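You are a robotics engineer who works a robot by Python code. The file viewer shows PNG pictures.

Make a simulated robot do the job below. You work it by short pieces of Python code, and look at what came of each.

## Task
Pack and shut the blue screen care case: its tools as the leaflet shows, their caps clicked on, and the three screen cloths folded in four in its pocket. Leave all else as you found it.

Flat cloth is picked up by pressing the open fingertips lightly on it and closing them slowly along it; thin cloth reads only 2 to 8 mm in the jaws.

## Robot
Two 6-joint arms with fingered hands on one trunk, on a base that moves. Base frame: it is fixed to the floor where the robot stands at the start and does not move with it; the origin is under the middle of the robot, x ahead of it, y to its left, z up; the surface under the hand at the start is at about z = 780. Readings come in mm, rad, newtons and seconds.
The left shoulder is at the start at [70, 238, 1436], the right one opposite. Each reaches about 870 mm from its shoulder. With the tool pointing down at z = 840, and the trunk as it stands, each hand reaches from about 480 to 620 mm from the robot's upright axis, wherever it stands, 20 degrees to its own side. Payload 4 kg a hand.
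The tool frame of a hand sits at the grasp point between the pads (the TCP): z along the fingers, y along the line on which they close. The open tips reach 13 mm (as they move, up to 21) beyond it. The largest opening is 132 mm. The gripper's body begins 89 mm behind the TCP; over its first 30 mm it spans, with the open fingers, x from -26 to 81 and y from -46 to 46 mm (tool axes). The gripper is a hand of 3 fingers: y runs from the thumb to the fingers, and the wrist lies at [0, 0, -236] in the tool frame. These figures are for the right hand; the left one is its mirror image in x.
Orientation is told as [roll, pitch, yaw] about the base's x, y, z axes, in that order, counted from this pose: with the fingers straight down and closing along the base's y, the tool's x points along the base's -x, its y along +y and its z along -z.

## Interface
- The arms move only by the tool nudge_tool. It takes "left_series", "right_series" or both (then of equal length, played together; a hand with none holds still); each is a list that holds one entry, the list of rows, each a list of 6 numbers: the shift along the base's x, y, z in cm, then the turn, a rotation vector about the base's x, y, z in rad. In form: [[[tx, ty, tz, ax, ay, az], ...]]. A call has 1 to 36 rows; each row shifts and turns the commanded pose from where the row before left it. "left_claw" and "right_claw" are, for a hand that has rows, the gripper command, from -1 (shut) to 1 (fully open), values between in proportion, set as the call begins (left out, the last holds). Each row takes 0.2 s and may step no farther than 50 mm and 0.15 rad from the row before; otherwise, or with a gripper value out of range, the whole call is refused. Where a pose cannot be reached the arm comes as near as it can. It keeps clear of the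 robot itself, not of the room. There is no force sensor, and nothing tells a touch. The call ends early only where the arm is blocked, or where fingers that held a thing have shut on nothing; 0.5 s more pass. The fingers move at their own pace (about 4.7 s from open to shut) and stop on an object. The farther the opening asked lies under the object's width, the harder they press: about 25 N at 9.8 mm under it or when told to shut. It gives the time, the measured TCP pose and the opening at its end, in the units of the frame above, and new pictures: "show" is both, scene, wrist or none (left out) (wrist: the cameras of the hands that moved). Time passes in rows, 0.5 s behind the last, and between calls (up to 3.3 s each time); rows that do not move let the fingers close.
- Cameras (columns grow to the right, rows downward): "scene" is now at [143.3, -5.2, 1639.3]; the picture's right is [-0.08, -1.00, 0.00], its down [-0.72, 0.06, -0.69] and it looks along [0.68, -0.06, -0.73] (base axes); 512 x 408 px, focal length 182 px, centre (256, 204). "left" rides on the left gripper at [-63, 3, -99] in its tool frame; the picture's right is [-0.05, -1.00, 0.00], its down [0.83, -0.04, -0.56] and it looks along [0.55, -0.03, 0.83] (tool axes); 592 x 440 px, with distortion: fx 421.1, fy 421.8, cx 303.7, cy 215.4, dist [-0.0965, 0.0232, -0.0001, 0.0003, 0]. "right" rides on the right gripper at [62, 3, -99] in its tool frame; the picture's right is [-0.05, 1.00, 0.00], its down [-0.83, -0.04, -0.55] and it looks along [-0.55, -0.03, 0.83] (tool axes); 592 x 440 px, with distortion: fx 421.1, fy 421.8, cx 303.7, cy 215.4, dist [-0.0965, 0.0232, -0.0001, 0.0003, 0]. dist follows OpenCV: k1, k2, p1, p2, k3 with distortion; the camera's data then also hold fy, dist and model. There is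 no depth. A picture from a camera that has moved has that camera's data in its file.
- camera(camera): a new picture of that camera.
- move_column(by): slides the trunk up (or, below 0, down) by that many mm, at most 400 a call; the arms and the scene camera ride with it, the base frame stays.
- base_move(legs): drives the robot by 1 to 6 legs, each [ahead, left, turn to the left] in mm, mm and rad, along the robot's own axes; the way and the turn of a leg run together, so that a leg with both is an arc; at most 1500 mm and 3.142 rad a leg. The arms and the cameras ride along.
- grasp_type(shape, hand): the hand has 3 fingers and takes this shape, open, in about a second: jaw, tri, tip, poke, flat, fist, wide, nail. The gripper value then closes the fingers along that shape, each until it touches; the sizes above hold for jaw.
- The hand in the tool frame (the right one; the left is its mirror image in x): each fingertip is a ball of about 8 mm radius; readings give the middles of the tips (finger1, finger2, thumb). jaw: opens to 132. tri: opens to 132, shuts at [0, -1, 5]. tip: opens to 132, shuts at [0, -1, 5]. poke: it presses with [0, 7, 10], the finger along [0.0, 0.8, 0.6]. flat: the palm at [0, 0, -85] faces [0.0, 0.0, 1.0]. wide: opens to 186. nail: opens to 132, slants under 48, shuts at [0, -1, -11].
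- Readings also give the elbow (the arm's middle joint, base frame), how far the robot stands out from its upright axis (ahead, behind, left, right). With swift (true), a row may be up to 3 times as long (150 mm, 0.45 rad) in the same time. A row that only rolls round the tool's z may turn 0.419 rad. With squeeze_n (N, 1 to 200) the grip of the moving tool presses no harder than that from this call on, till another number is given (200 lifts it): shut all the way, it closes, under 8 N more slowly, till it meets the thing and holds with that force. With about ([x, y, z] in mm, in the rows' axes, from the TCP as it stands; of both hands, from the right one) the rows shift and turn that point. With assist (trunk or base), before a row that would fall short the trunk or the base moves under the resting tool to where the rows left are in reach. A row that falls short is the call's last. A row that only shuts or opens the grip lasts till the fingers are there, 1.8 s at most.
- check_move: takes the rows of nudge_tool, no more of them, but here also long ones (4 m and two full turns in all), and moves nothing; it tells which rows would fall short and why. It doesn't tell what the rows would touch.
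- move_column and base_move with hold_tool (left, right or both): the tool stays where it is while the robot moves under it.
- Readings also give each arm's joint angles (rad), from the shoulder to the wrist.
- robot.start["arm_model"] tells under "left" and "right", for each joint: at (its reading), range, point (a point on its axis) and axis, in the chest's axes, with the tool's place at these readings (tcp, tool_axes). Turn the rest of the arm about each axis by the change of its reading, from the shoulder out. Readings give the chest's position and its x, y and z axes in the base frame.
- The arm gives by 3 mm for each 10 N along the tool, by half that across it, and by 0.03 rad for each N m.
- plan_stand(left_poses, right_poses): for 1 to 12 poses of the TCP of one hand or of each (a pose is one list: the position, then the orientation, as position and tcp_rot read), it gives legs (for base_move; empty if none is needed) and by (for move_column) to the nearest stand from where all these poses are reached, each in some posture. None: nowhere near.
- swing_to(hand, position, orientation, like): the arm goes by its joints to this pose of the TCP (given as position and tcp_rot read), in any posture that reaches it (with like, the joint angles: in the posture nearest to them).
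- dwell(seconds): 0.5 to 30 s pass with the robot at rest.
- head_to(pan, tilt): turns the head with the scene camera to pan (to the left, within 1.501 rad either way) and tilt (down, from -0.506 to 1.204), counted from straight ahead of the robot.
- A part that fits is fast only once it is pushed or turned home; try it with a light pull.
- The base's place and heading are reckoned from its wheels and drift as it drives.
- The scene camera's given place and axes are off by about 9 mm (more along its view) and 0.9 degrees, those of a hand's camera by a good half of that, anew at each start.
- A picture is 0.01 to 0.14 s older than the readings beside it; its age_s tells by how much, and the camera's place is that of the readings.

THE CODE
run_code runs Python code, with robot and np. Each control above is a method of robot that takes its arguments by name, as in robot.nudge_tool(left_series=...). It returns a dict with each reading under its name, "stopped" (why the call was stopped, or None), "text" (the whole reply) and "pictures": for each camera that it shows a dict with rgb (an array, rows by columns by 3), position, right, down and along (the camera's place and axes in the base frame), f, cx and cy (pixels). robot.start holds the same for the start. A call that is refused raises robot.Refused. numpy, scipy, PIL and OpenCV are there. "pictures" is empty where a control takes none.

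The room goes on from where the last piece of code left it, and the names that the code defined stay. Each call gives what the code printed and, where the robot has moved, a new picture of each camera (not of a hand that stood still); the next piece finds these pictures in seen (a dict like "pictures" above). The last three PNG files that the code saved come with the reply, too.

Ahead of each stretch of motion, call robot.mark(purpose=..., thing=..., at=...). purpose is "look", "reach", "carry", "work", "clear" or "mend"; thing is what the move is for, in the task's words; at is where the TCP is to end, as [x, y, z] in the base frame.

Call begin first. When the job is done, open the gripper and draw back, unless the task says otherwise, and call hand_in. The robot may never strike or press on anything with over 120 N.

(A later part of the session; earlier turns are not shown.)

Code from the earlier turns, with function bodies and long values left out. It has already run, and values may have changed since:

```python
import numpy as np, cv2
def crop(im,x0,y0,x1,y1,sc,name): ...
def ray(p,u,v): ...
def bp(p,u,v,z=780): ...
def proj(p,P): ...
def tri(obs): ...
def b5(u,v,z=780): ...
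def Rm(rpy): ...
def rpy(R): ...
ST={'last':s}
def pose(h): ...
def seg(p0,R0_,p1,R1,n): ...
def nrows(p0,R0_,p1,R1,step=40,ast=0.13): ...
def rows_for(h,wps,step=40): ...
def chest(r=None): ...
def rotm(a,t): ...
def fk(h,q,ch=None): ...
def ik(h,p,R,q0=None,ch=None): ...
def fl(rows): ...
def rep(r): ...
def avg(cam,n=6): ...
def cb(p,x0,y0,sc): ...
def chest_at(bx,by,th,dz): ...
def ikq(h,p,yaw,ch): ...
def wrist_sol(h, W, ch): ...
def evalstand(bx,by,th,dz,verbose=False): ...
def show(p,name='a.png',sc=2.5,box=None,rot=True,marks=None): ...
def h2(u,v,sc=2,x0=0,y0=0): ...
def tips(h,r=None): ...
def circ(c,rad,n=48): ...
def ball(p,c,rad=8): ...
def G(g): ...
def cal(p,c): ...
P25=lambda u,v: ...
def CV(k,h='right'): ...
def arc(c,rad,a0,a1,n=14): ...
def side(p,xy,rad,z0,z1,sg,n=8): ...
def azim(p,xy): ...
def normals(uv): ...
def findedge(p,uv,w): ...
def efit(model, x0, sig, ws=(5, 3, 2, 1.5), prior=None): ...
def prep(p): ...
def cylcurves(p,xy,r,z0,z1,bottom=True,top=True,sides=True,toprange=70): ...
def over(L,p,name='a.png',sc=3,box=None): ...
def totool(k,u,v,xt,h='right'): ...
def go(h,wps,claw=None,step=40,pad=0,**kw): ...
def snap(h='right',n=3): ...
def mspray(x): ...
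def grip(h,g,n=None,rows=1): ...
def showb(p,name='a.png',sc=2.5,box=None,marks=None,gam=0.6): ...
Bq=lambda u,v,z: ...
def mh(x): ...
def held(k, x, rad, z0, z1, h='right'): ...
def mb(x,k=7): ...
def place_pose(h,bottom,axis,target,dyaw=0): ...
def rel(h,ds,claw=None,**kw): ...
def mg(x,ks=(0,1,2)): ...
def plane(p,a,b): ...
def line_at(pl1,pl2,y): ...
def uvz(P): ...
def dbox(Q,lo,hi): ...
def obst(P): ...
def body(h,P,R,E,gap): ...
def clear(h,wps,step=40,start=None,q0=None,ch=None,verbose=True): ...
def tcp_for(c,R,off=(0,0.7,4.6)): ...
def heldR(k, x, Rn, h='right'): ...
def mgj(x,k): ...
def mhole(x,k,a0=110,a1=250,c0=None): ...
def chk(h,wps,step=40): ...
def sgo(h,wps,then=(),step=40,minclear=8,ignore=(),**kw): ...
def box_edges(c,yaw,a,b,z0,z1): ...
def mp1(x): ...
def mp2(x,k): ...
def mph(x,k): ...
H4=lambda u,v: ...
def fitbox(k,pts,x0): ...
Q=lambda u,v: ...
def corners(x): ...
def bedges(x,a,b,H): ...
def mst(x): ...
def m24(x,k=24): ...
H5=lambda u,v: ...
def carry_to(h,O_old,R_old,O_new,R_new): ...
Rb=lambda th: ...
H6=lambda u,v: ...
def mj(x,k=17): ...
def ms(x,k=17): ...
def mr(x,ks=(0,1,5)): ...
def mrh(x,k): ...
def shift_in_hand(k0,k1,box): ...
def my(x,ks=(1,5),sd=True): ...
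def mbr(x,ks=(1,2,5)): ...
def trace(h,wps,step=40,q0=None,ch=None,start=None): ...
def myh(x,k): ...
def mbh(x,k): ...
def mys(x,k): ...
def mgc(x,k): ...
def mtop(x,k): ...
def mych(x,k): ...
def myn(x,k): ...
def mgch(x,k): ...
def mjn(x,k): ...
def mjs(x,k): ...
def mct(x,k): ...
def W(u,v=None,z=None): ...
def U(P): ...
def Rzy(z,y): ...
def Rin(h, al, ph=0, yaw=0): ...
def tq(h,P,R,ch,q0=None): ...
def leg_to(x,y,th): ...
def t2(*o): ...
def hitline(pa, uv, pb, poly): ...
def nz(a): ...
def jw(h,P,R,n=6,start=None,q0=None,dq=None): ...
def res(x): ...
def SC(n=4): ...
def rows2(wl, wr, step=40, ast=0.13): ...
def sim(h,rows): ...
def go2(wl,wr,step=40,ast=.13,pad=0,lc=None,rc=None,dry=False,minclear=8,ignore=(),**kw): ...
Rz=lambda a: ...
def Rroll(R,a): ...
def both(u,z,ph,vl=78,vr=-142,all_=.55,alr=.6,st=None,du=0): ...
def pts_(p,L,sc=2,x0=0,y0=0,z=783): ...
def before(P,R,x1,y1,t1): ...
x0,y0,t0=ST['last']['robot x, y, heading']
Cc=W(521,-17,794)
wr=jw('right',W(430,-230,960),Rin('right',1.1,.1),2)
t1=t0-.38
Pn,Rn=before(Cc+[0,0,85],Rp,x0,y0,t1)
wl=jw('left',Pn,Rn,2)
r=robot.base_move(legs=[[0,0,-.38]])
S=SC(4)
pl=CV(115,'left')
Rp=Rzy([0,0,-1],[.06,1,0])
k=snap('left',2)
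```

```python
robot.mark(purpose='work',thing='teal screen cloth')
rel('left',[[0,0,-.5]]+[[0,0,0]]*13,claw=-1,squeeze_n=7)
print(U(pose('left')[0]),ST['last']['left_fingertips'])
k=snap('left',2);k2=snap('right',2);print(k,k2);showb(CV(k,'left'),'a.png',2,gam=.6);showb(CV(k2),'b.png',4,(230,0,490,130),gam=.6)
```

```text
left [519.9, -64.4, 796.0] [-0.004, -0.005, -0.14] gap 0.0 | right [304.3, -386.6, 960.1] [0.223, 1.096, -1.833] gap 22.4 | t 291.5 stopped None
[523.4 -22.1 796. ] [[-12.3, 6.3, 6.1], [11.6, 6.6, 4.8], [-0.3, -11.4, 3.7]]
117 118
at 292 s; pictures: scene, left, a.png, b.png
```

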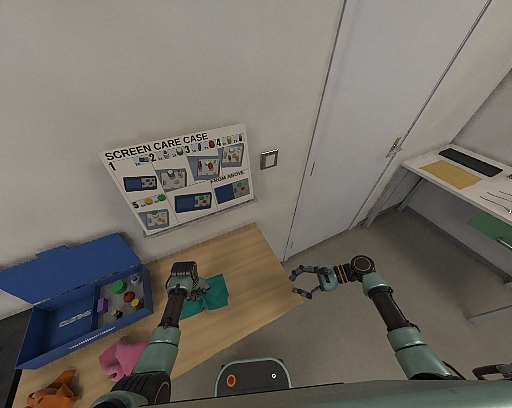

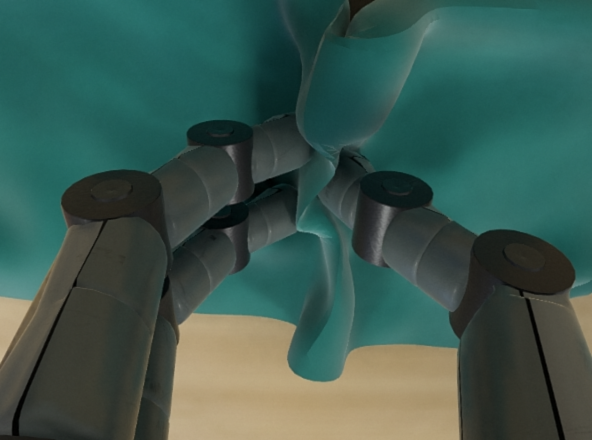

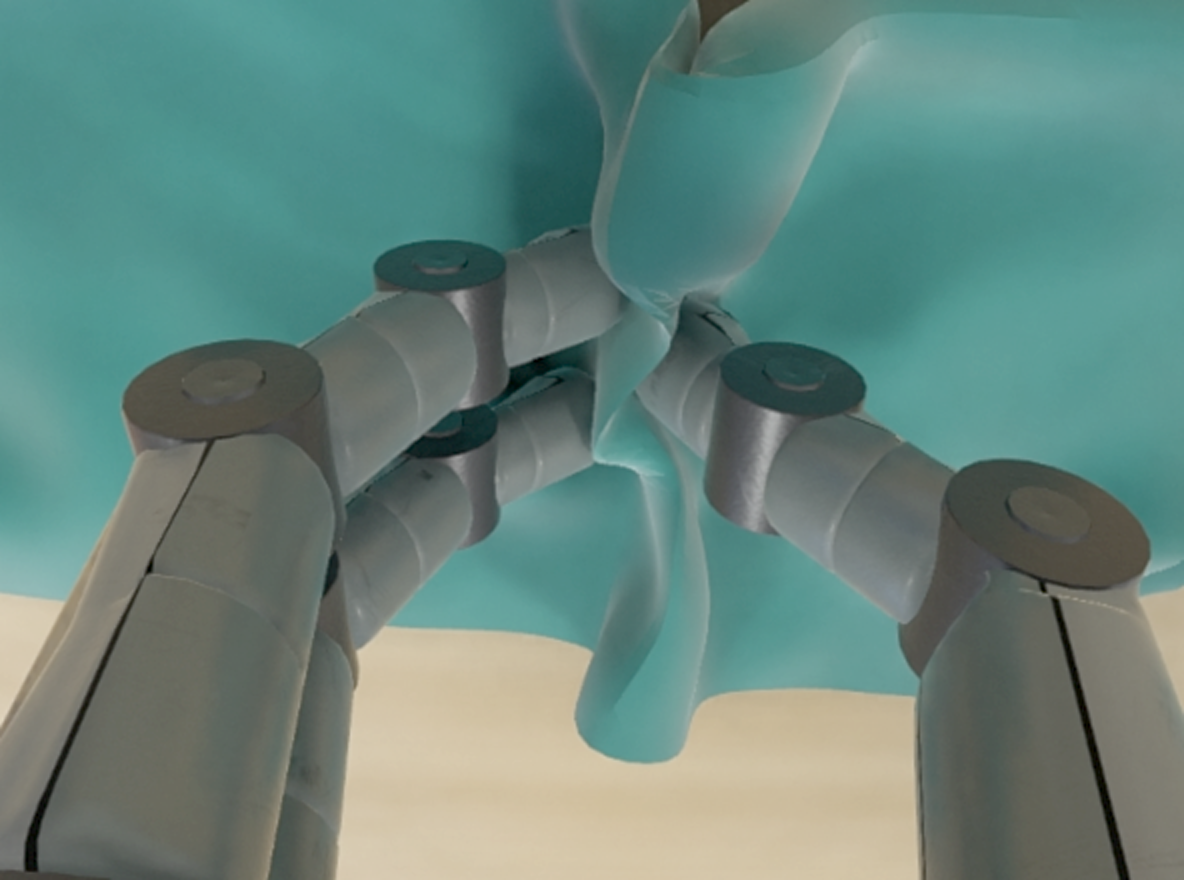

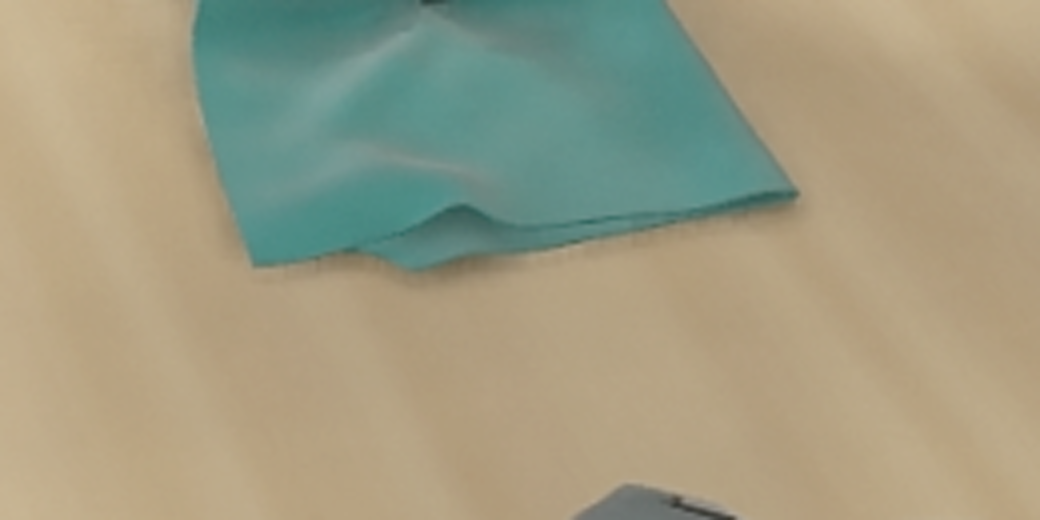

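```python
rel('left',[[0,0,1],[0,0,1],[0,0,3]]+[[0,0,10]]*2+[[0,0,18]]*8+[[0,0,0]]*2,claw=-1,squeeze_n=25)
print(U(pose('left')[0]),ST['last']['left_fingertips'])
k=snap('left',1);k2=snap('right',1);print(k,k2);showb(CV(k,'left'),'a.png',2,gam=.6);showb(CV(k2),'b.png',3,(150,0,550,200),gam=.6)
S=SC(3);showb(S,'c.png',10,(140,240,250,330),gam=.7)
```

```text
left [519.2, -63.4, 962.2] [-0.002, 0.0, -0.141] gap 0.0 | right [304.8, -386.4, 960.1] [0.222, 1.094, -1.834] gap 22.4 | t 294.8 stopped None
[522.6 -21.2 962.2] [[-11.9, 4.8, 4.8], [11.6, 5.7, 5.0], [0.0, -10.3, 4.0]]
119 120
at 296 s; pictures: scene, left, a.png, b.png, c.png
```

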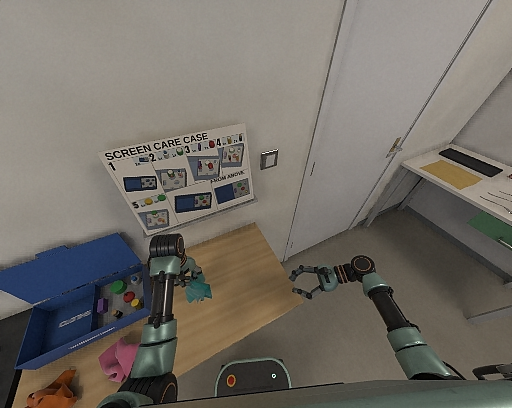

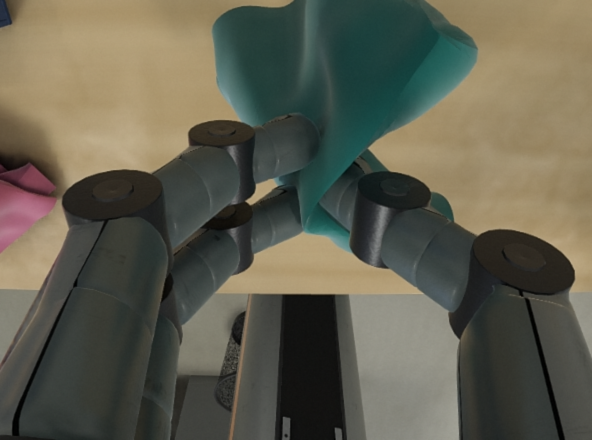

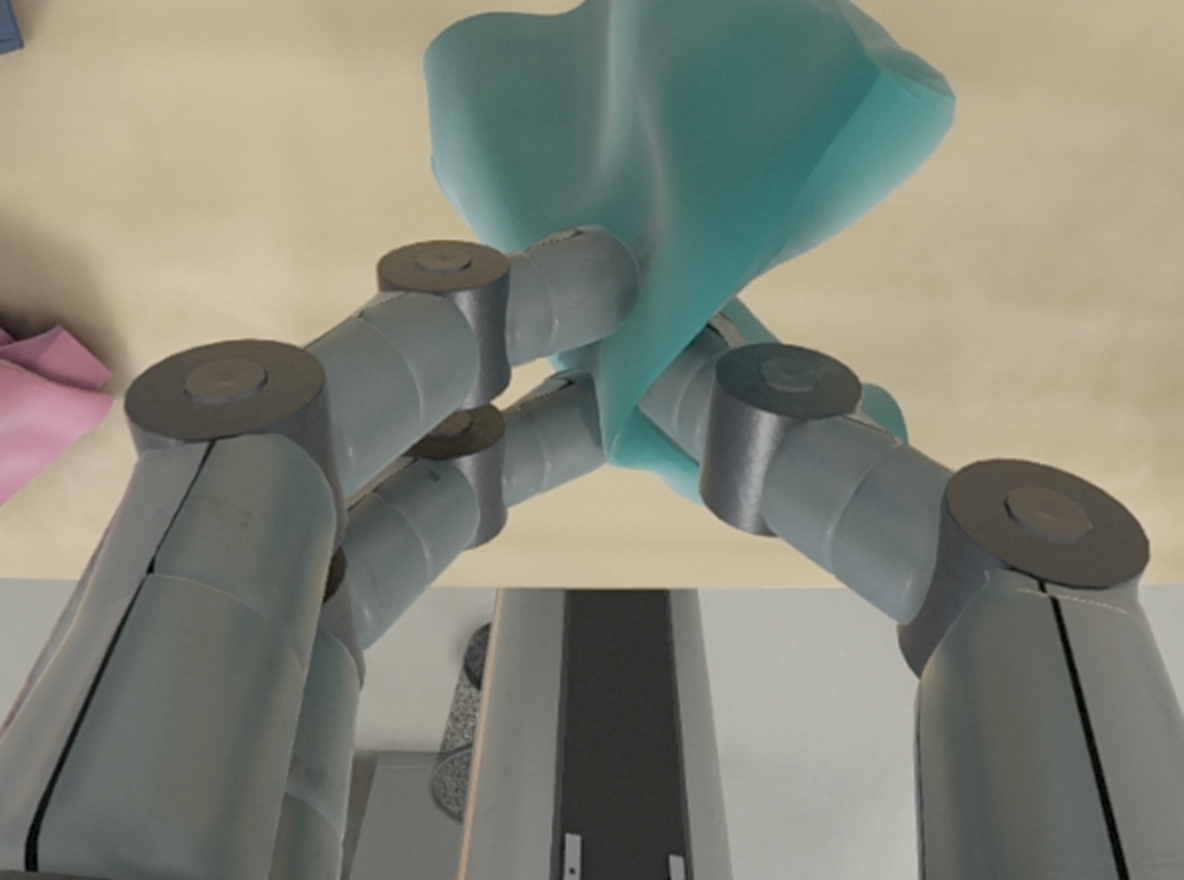

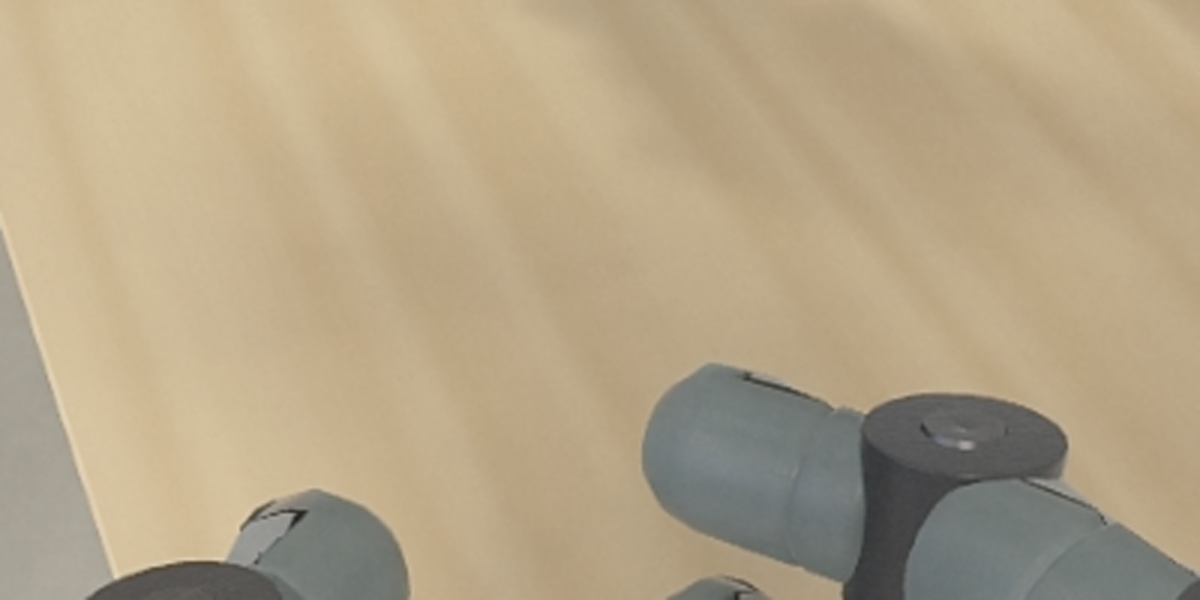

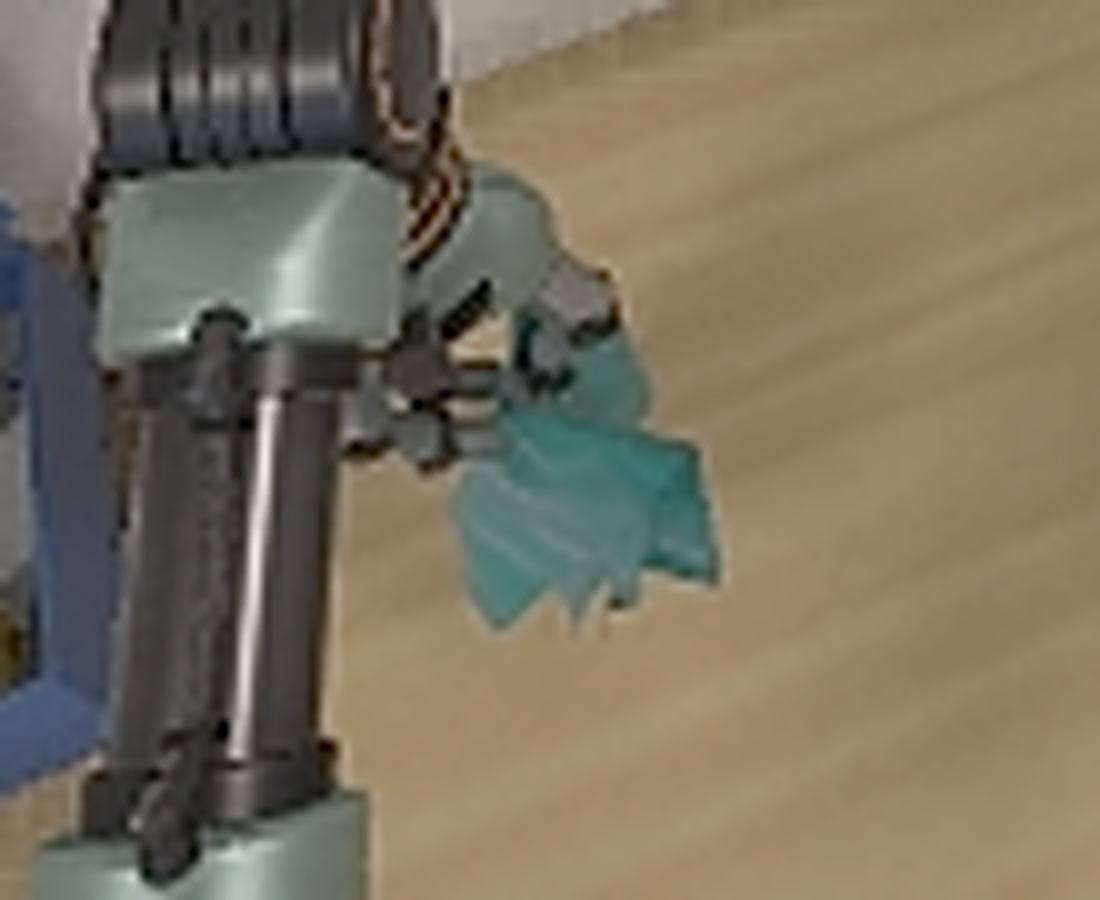

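```python
def Rt2(t): return Rzy([0,-np.sin(t),-np.cos(t)],[0,np.cos(t),-np.sin(t)])
wps=[(W(522,-170,940),Rt2(.62),35),(W(522,-150,915),Rt2(.62),18),(W(522,-60,845),Rt2(.7),18),(W(522,0,812),Rt2(.8),15)]
robot.mark(purpose='mend',thing='teal screen cloth',at=[float(a) for a in wps[-1][0]])
go2(wps,[None]*4,pad=1,minclear=3)
k=snap('left',1);k2=snap('right',1);print(k,k2);showb(CV(k,'left'),'a.png',2,gam=.6);showb(CV(k2),'b.png',4,(230,0,490,130),gam=.6)
S=SC(3);showb(S,'c.png',10,(150,250,260,340),gam=.7)
```

```text
left rows 20 err 0.0 q [-0.06, 0.32, 1.18, 1.25, -1.1, 1.42] q1min -0.12 {'table': (16, 18, 6)}
right rows 20 err 0.0 q [-0.11, 0.42, 1.52, 1.53, -1.49, -0.24] q1min 0.42 {}
hands apart 253 
left [520.3, -41.7, 812.0] [-0.792, 0.002, -0.082] gap 0.0 | right [304.5, -386.9, 960.4] [0.222, 1.094, -1.833] gap 22.4 | t 300.7 stopped None
121 122
at 301 s; pictures: scene, left, a.png, b.png, c.png
```

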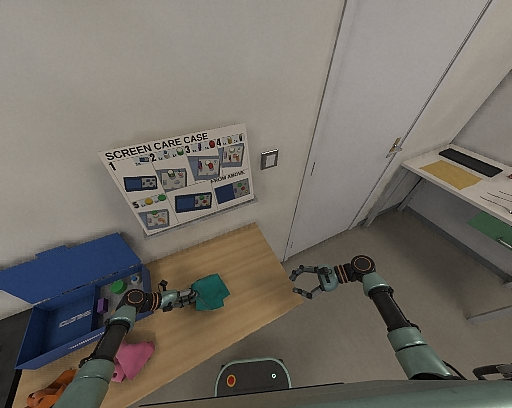

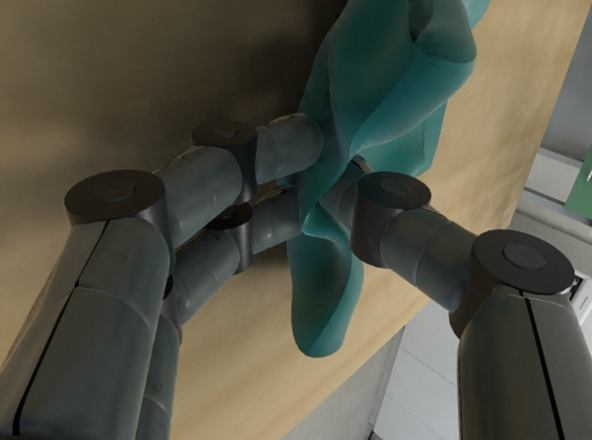

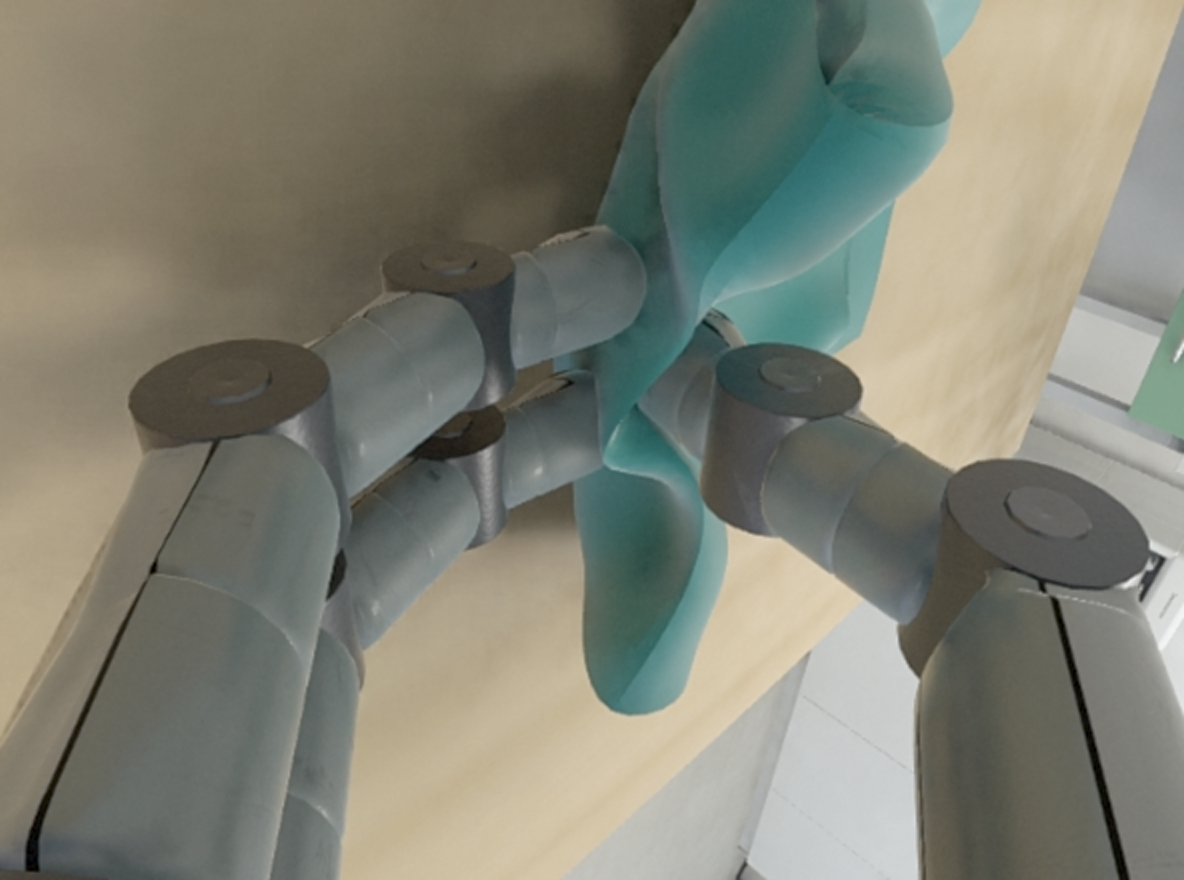

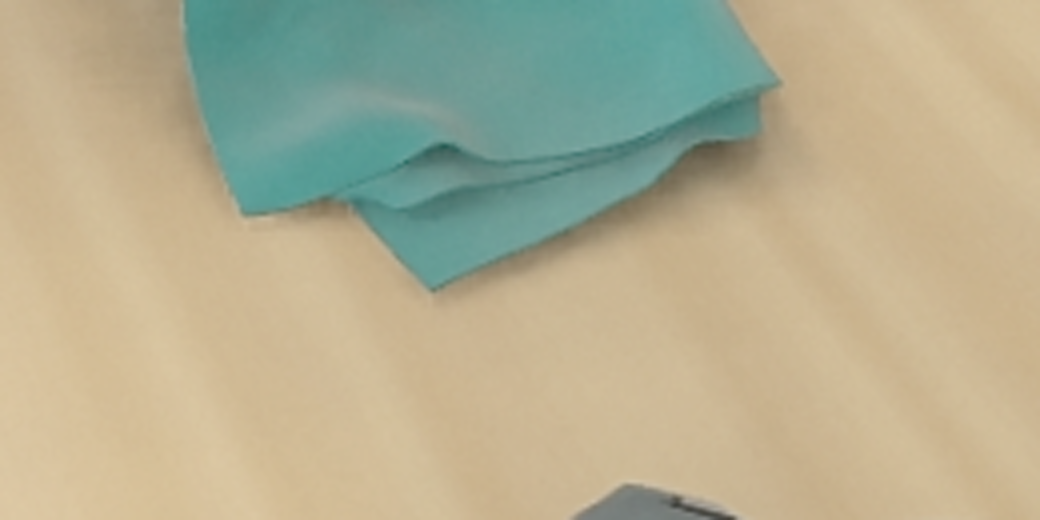

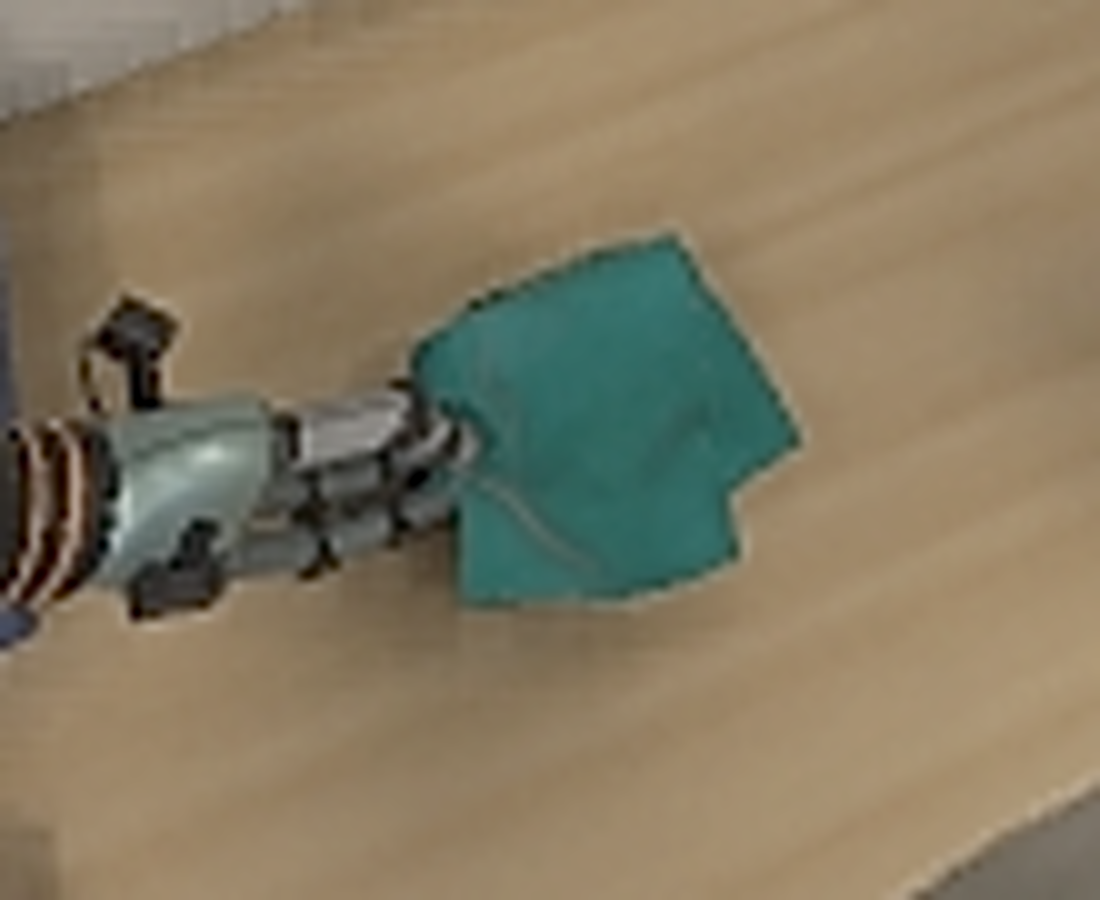

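```python
pts_(CV(122),dict(top=(245,215),tuck=(400,208),tuck2=(335,194),low=(433,291),farTop=(780,83),farLow=(758,133)),4,230,0,785)
pts_(S,dict(top=(740,552),low=(803,442),far=(675,233),M2=(462,603),M1=(412,360),k=(480,300)),10,150,250,785)
showb(CV(122),'b.png',8,(270,0,440,90),gam=.7)
```

```text
top [ 435. -104.]; tuck [ 473. -115.]; tuck2 [ 460. -104.]; low [ 467. -144.]; farTop [ 594. -101.]; farLow [ 576. -118.]; 
top [ 443. -101.]; low [ 472. -141.]; far [ 588. -121.]; M2 [477.  10.]; M1 [586.   5.]; k [599. -29.];
at 301 s; pictures: b.png
```

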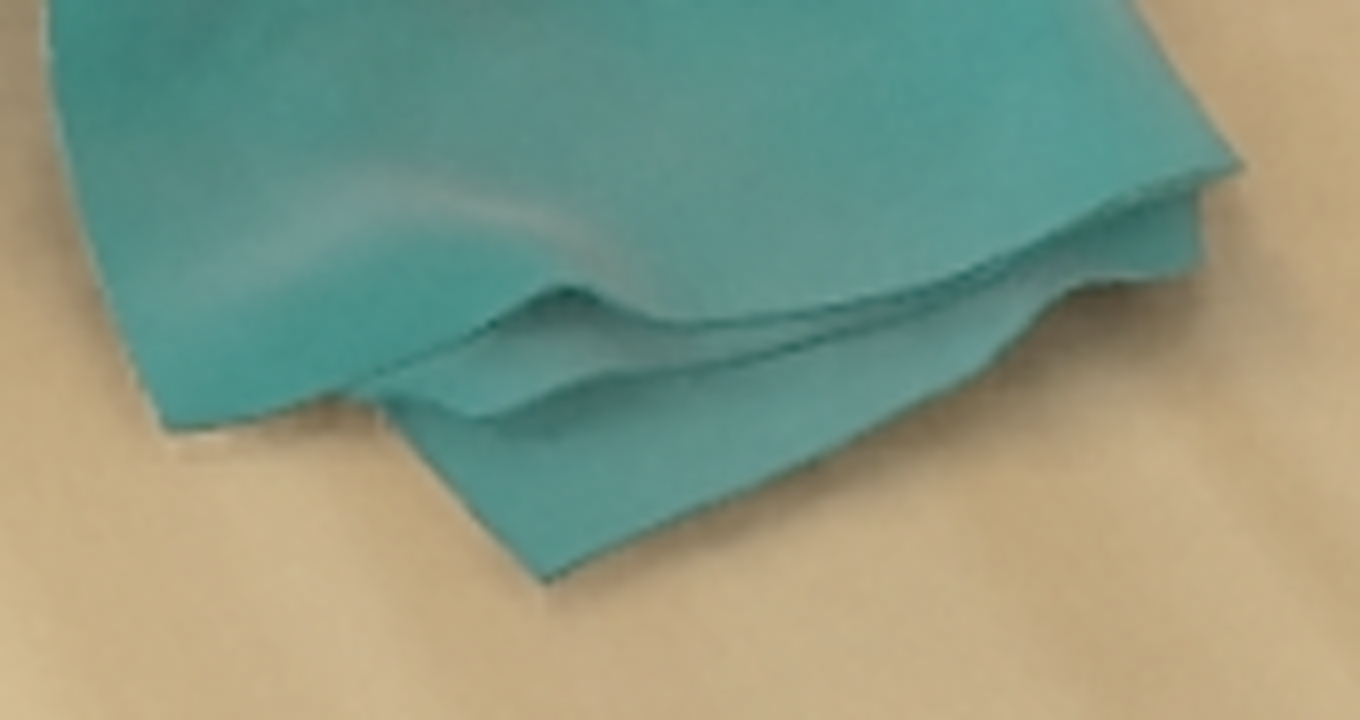

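```python
S=SC(6)
def casebox(c,yaw,z=858,w=388,d=202):
    M=Rz(yaw);return np.array([np.r_[c,0]+M@[a,b,0]+[0,0,z] for a,b in[(0,0),(d,0),(d,w),(0,w),(0,0)]])
showb(S,'a.png',7,(0,225,170,380),gam=.6,marks=[casebox([558,131],-.098)])
```

```text
at 301 s; pictures: a.png
```

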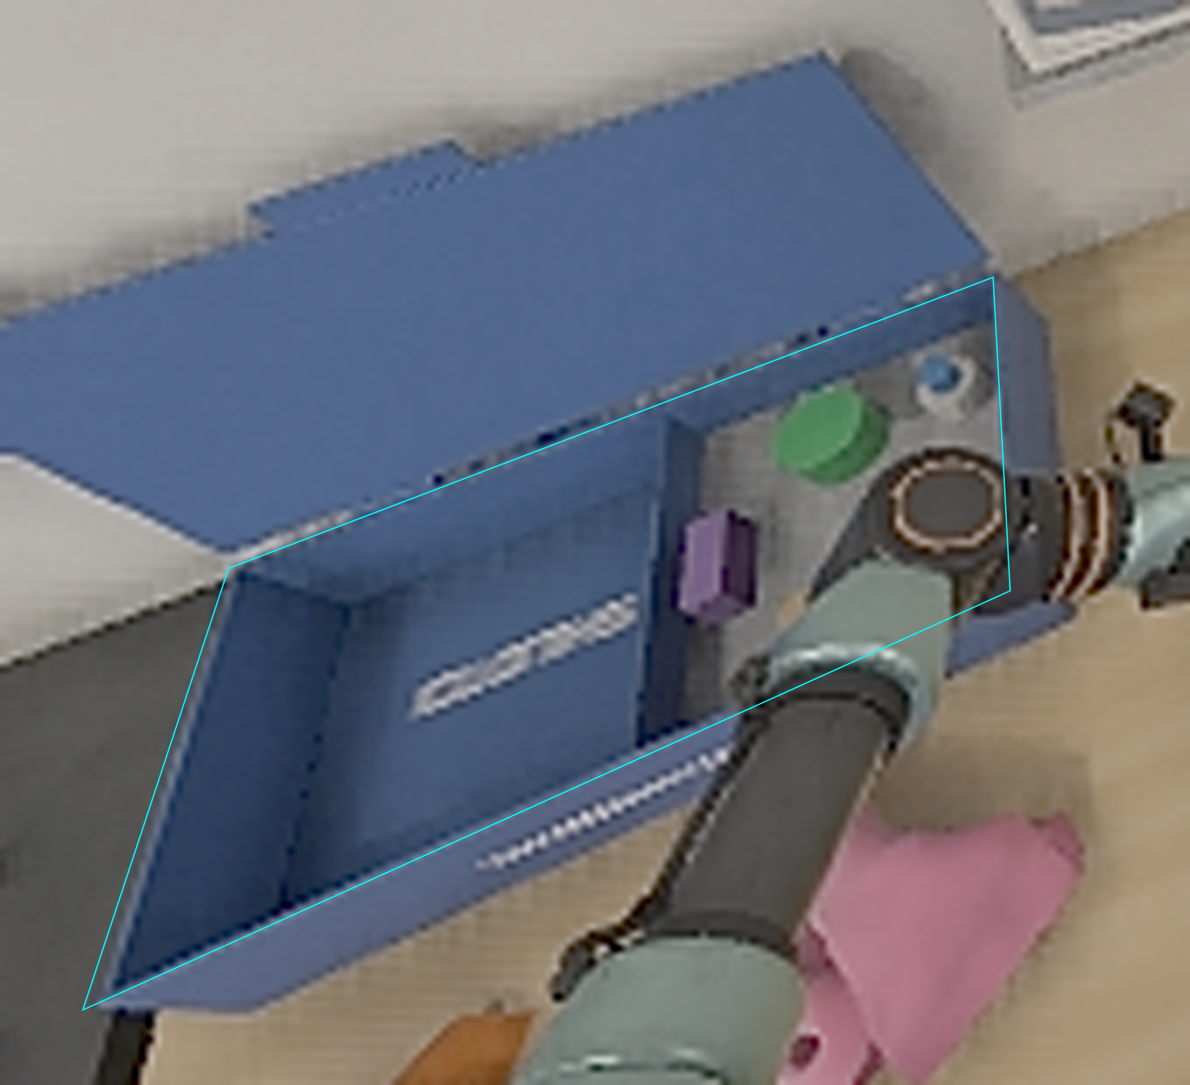

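```python
wps=[(W(520,-25,860),Rt2(.7),20),(W(516,-70,1005),Rt2(.5),25)]
robot.mark(purpose='carry',thing='teal screen cloth',at=[float(a) for a in W(652,500,803)])
go2(wps,[None]*2,pad=0,minclear=3)
B2=W(105,195,0);leg=leg_to(B2[0],B2[1],-.19);print(leg)
x0,y0,t0=ST['last']['robot x, y, heading']
for h in('left','right'):
    P,R=pose(h);Cc_,rad=body(h,P,R,np.array(ST['last'][h+'_elbow']),0);best={}
    for t in np.linspace(0,1,11):
        a=leg[2]*t;Vm=np.eye(2) if t==0 else np.array([[np.sin(a),np.cos(a)-1],[1-np.cos(a),np.sin(a)]])/a
        d=Rz(t0)[:2,:2]@Vm@(np.array(leg[:2])*t);Q=(Cc_-[x0,y0,0])@Rz(a).T+[x0+d[0],y0+d[1],0]
        for n,dd in obst(Q).items(): best[n]=min(best.get(n,1e9),round((dd-rad).min()))
    print(h,best)
```

```text
left rows 10 err 0.0 q [-0.02, 0.13, 1.98, 0.6, -1.72, 2.14] q1min 0.13 {}
right rows 10 err 0.0 q [-0.11, 0.42, 1.52, 1.53, -1.49, -0.24] q1min 0.42 {}
hands apart 339 
left [508.9, -112.6, 1005.5] [-0.508, 0.0, -0.078] gap 0.0 | right [304.3, -387.2, 960.2] [0.222, 1.094, -1.833] gap 22.4 | t 303.3 stopped None
[-9.602690461631532, 253.96681528939496, 0.278]
left {'ledge': 50, 'leaflet': 56, 'ledge2': 207, 'wall': 163, 'lid': 151, 'case': 152, 'table': 231}
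right {'ledge': 166, 'leaflet': 173, 'ledge2': 717, 'wall': 268, 'lid': 346, 'case': 274, 'table': 186}
at 304 s; pictures: scene, left
```

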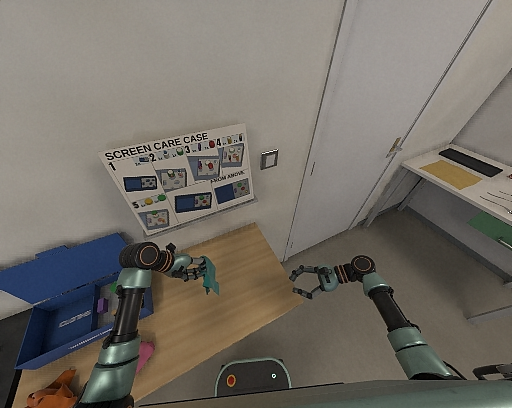

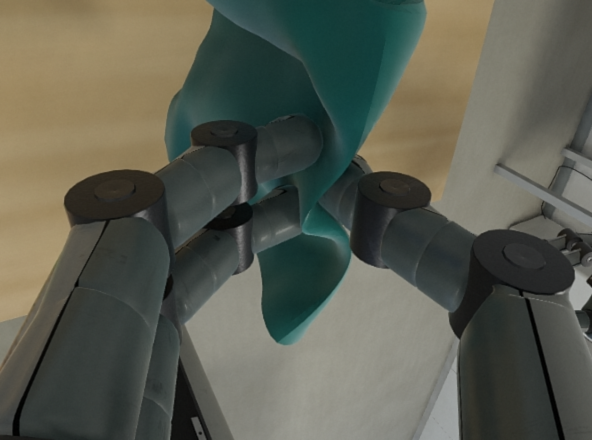

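```python
r=robot.base_move(legs=[leg]);rep(r);print(r['robot x, y, heading'],U(pose('left')[0]))
S=SC(4);showb(S,'a.png',7,(110,205,290,340),gam=.6,marks=[casebox([558,131],-.098)])
k=snap('left',1);k2=snap('right',2);print(k,k2);showb(CV(k,'left'),'b.png',2,gam=.6,marks=[casebox([558,131],-.098)]);showb(CV(k2),'c.png',2,gam=.6,marks=[casebox([558,131],-.098)])
```

```text
left [581.1, 261.2, 1004.8] [-0.505, -0.002, 0.195] gap 0.0 | right [459.4, -58.8, 960.3] [0.222, 1.094, -1.559] gap 22.4 | t 306.3 stopped None
[117.0, 190.9, -0.196] [ 558.1  307.4 1004.8]
123 124
code13:14: RuntimeWarning: invalid value encountered in cast
  else: cv2.polylines(c,[np.round(uv*16).astype(np.int32)],False,(0,255,255),1,cv2.LINE_AA,4)
at 307 s; pictures: scene, right, left, a.png, b.png, c.png
```

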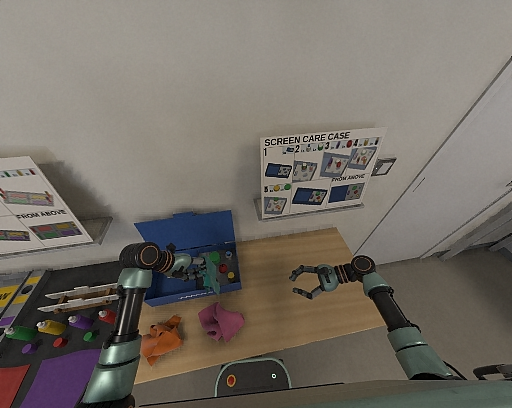

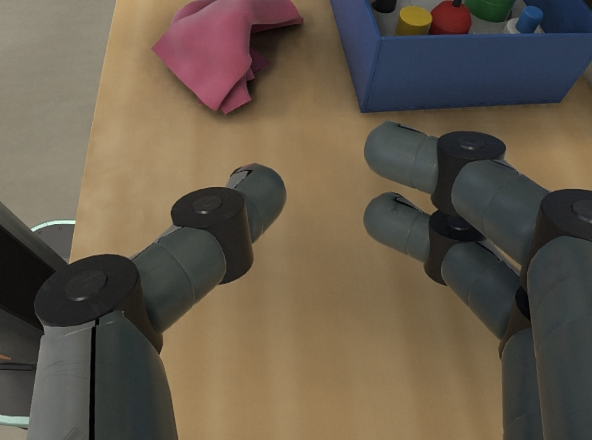

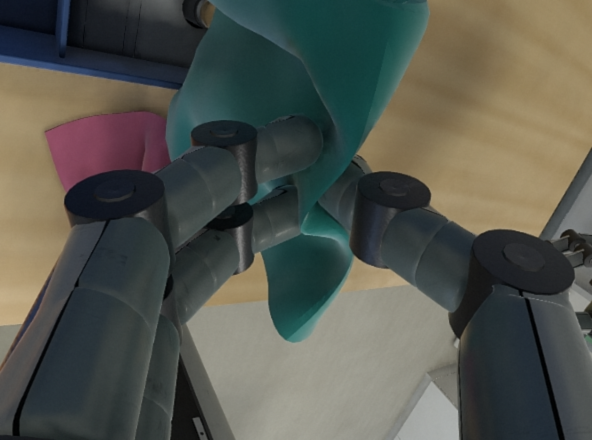

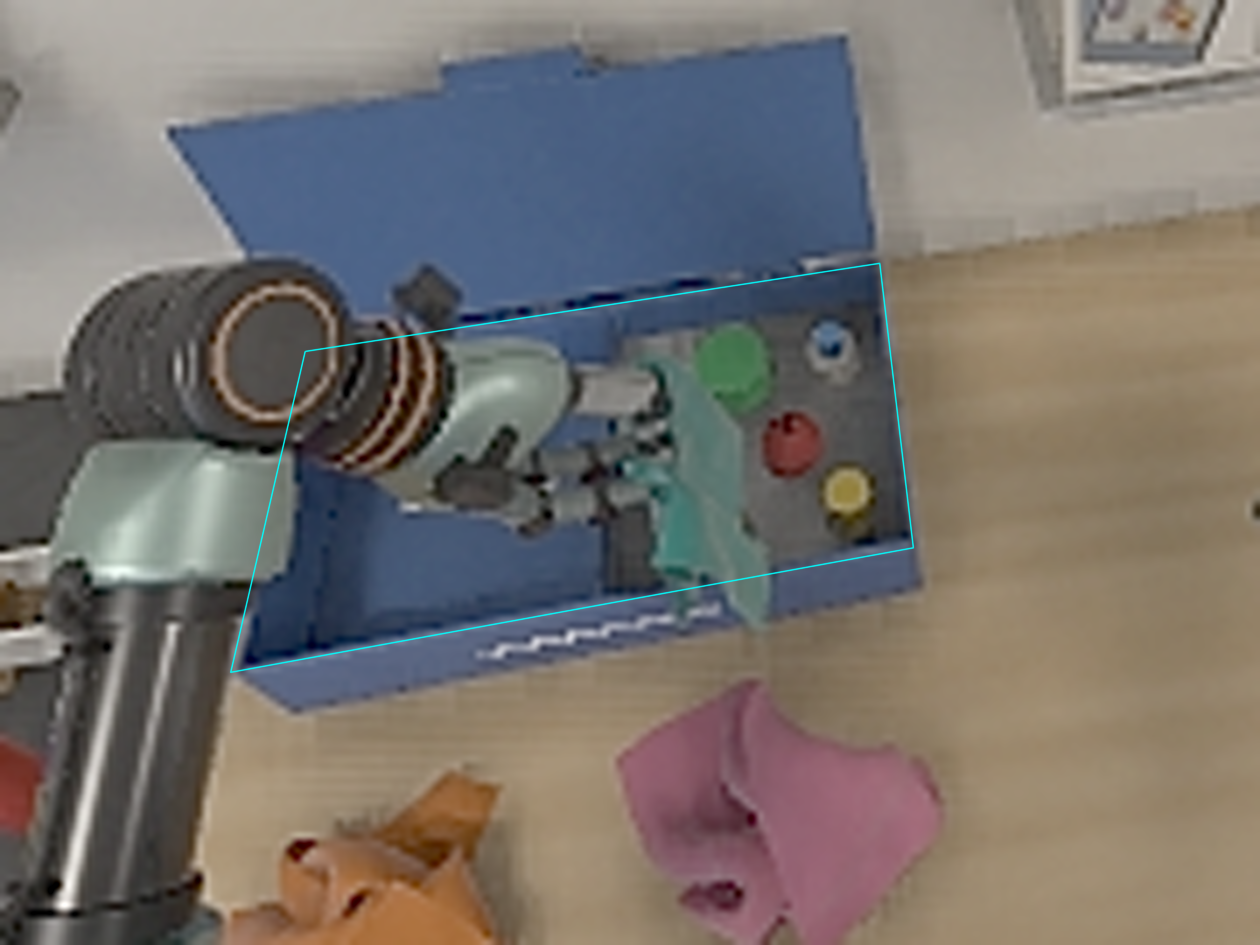

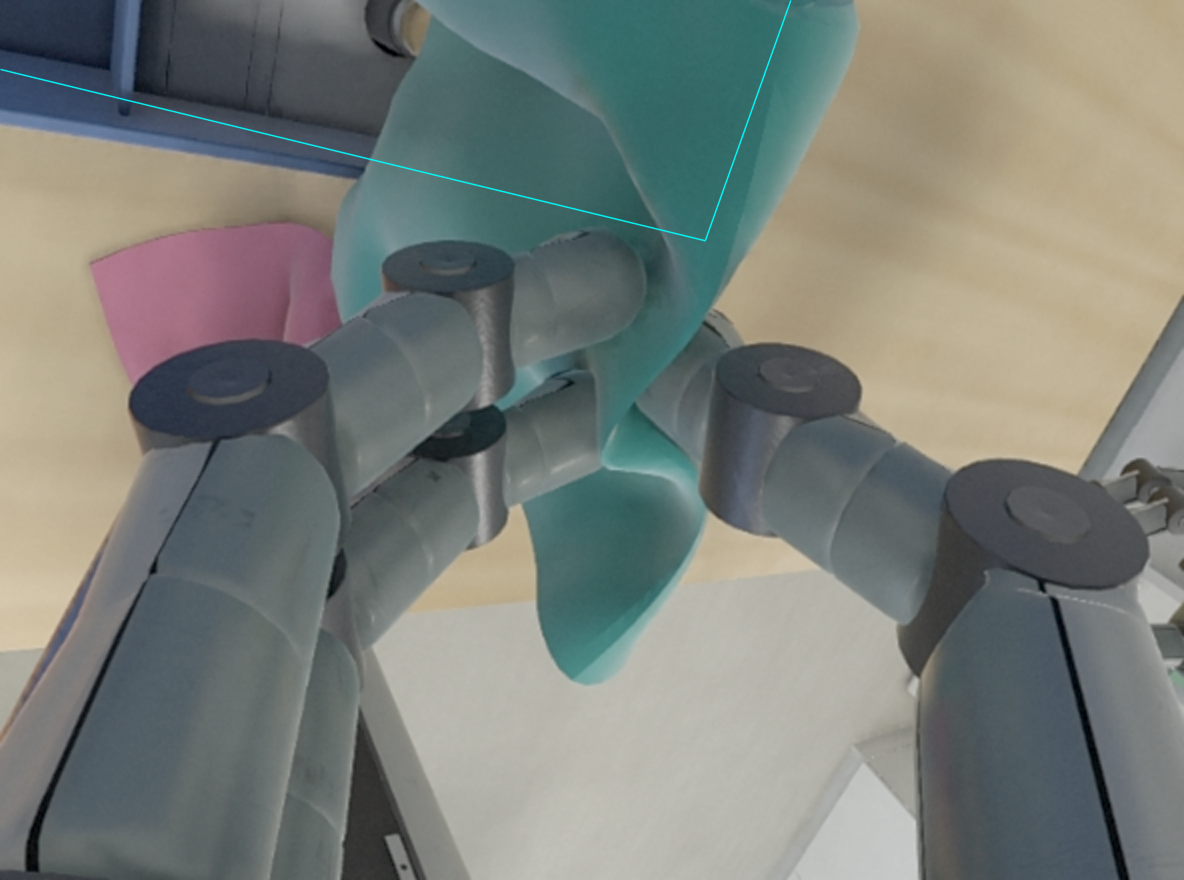

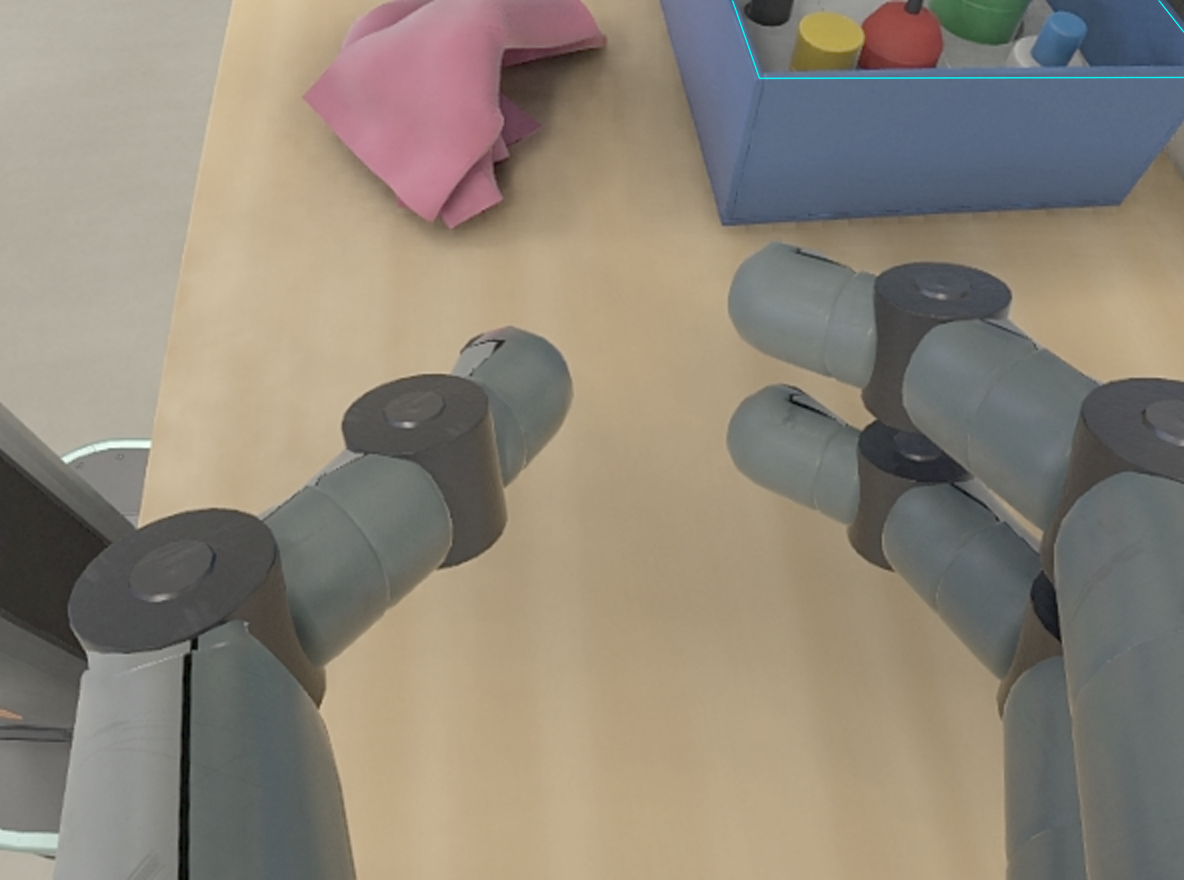

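```python
pts_(CV(123,'left'),dict(div1=(112,40),div2=(136,40)),z=848);pts_(CV(123,'left'),dict(w1=(2,110),w2=(2,124),w3=(355,178)),z=858)
pts_(S,dict(FL=(232,670),FR=(912,546),BR=(878,262)),7,110,205,858)
wps=[(W(655,345,995),Rt2(.55),30),(W(656,385,955),Rt2(.6),20),(W(656,440,900),Rt2(.55),18),(W(656,485,855),Rt2(.35),14)]
go2(wps,[None]*4,pad=1,minclear=3,ignore=('case',))
k=snap('left',1);print(k);showb(CV(k,'left'),'b.png',2,gam=.5)
S=SC(4);showb(S,'a.png',10,(125,230,245,325),gam=.6)
```

```text
div1 [569. 366.]; div2 [570. 361.]; 
w1 [551. 388.]; w2 [548. 388.]; w3 [547. 304.]; 
FL [553. 563.]; FR [546. 176.]; BR [748. 173.]; 
left rows 18 err 0.0 q [0.41, 0.36, 0.9, 0.7, -1.4, 1.39] q1min 0.19 {'ledge2': (17, 17, 0), 'lid': (24, 17, 5), 'case': (13, 16, 6)}
right rows 18 err 0.0 q [-0.11, 0.42, 1.52, 1.53, -1.49, -0.24] q1min 0.42 {}
hands apart 352 
left [693.3, 430.5, 855.1] [-0.351, -0.003, -0.082] gap 0.0 | right [459.3, -59.0, 960.3] [0.222, 1.094, -1.559] gap 22.4 | t 311.4 stopped None
125
at 312 s; pictures: scene, left, b.png, a.png
```

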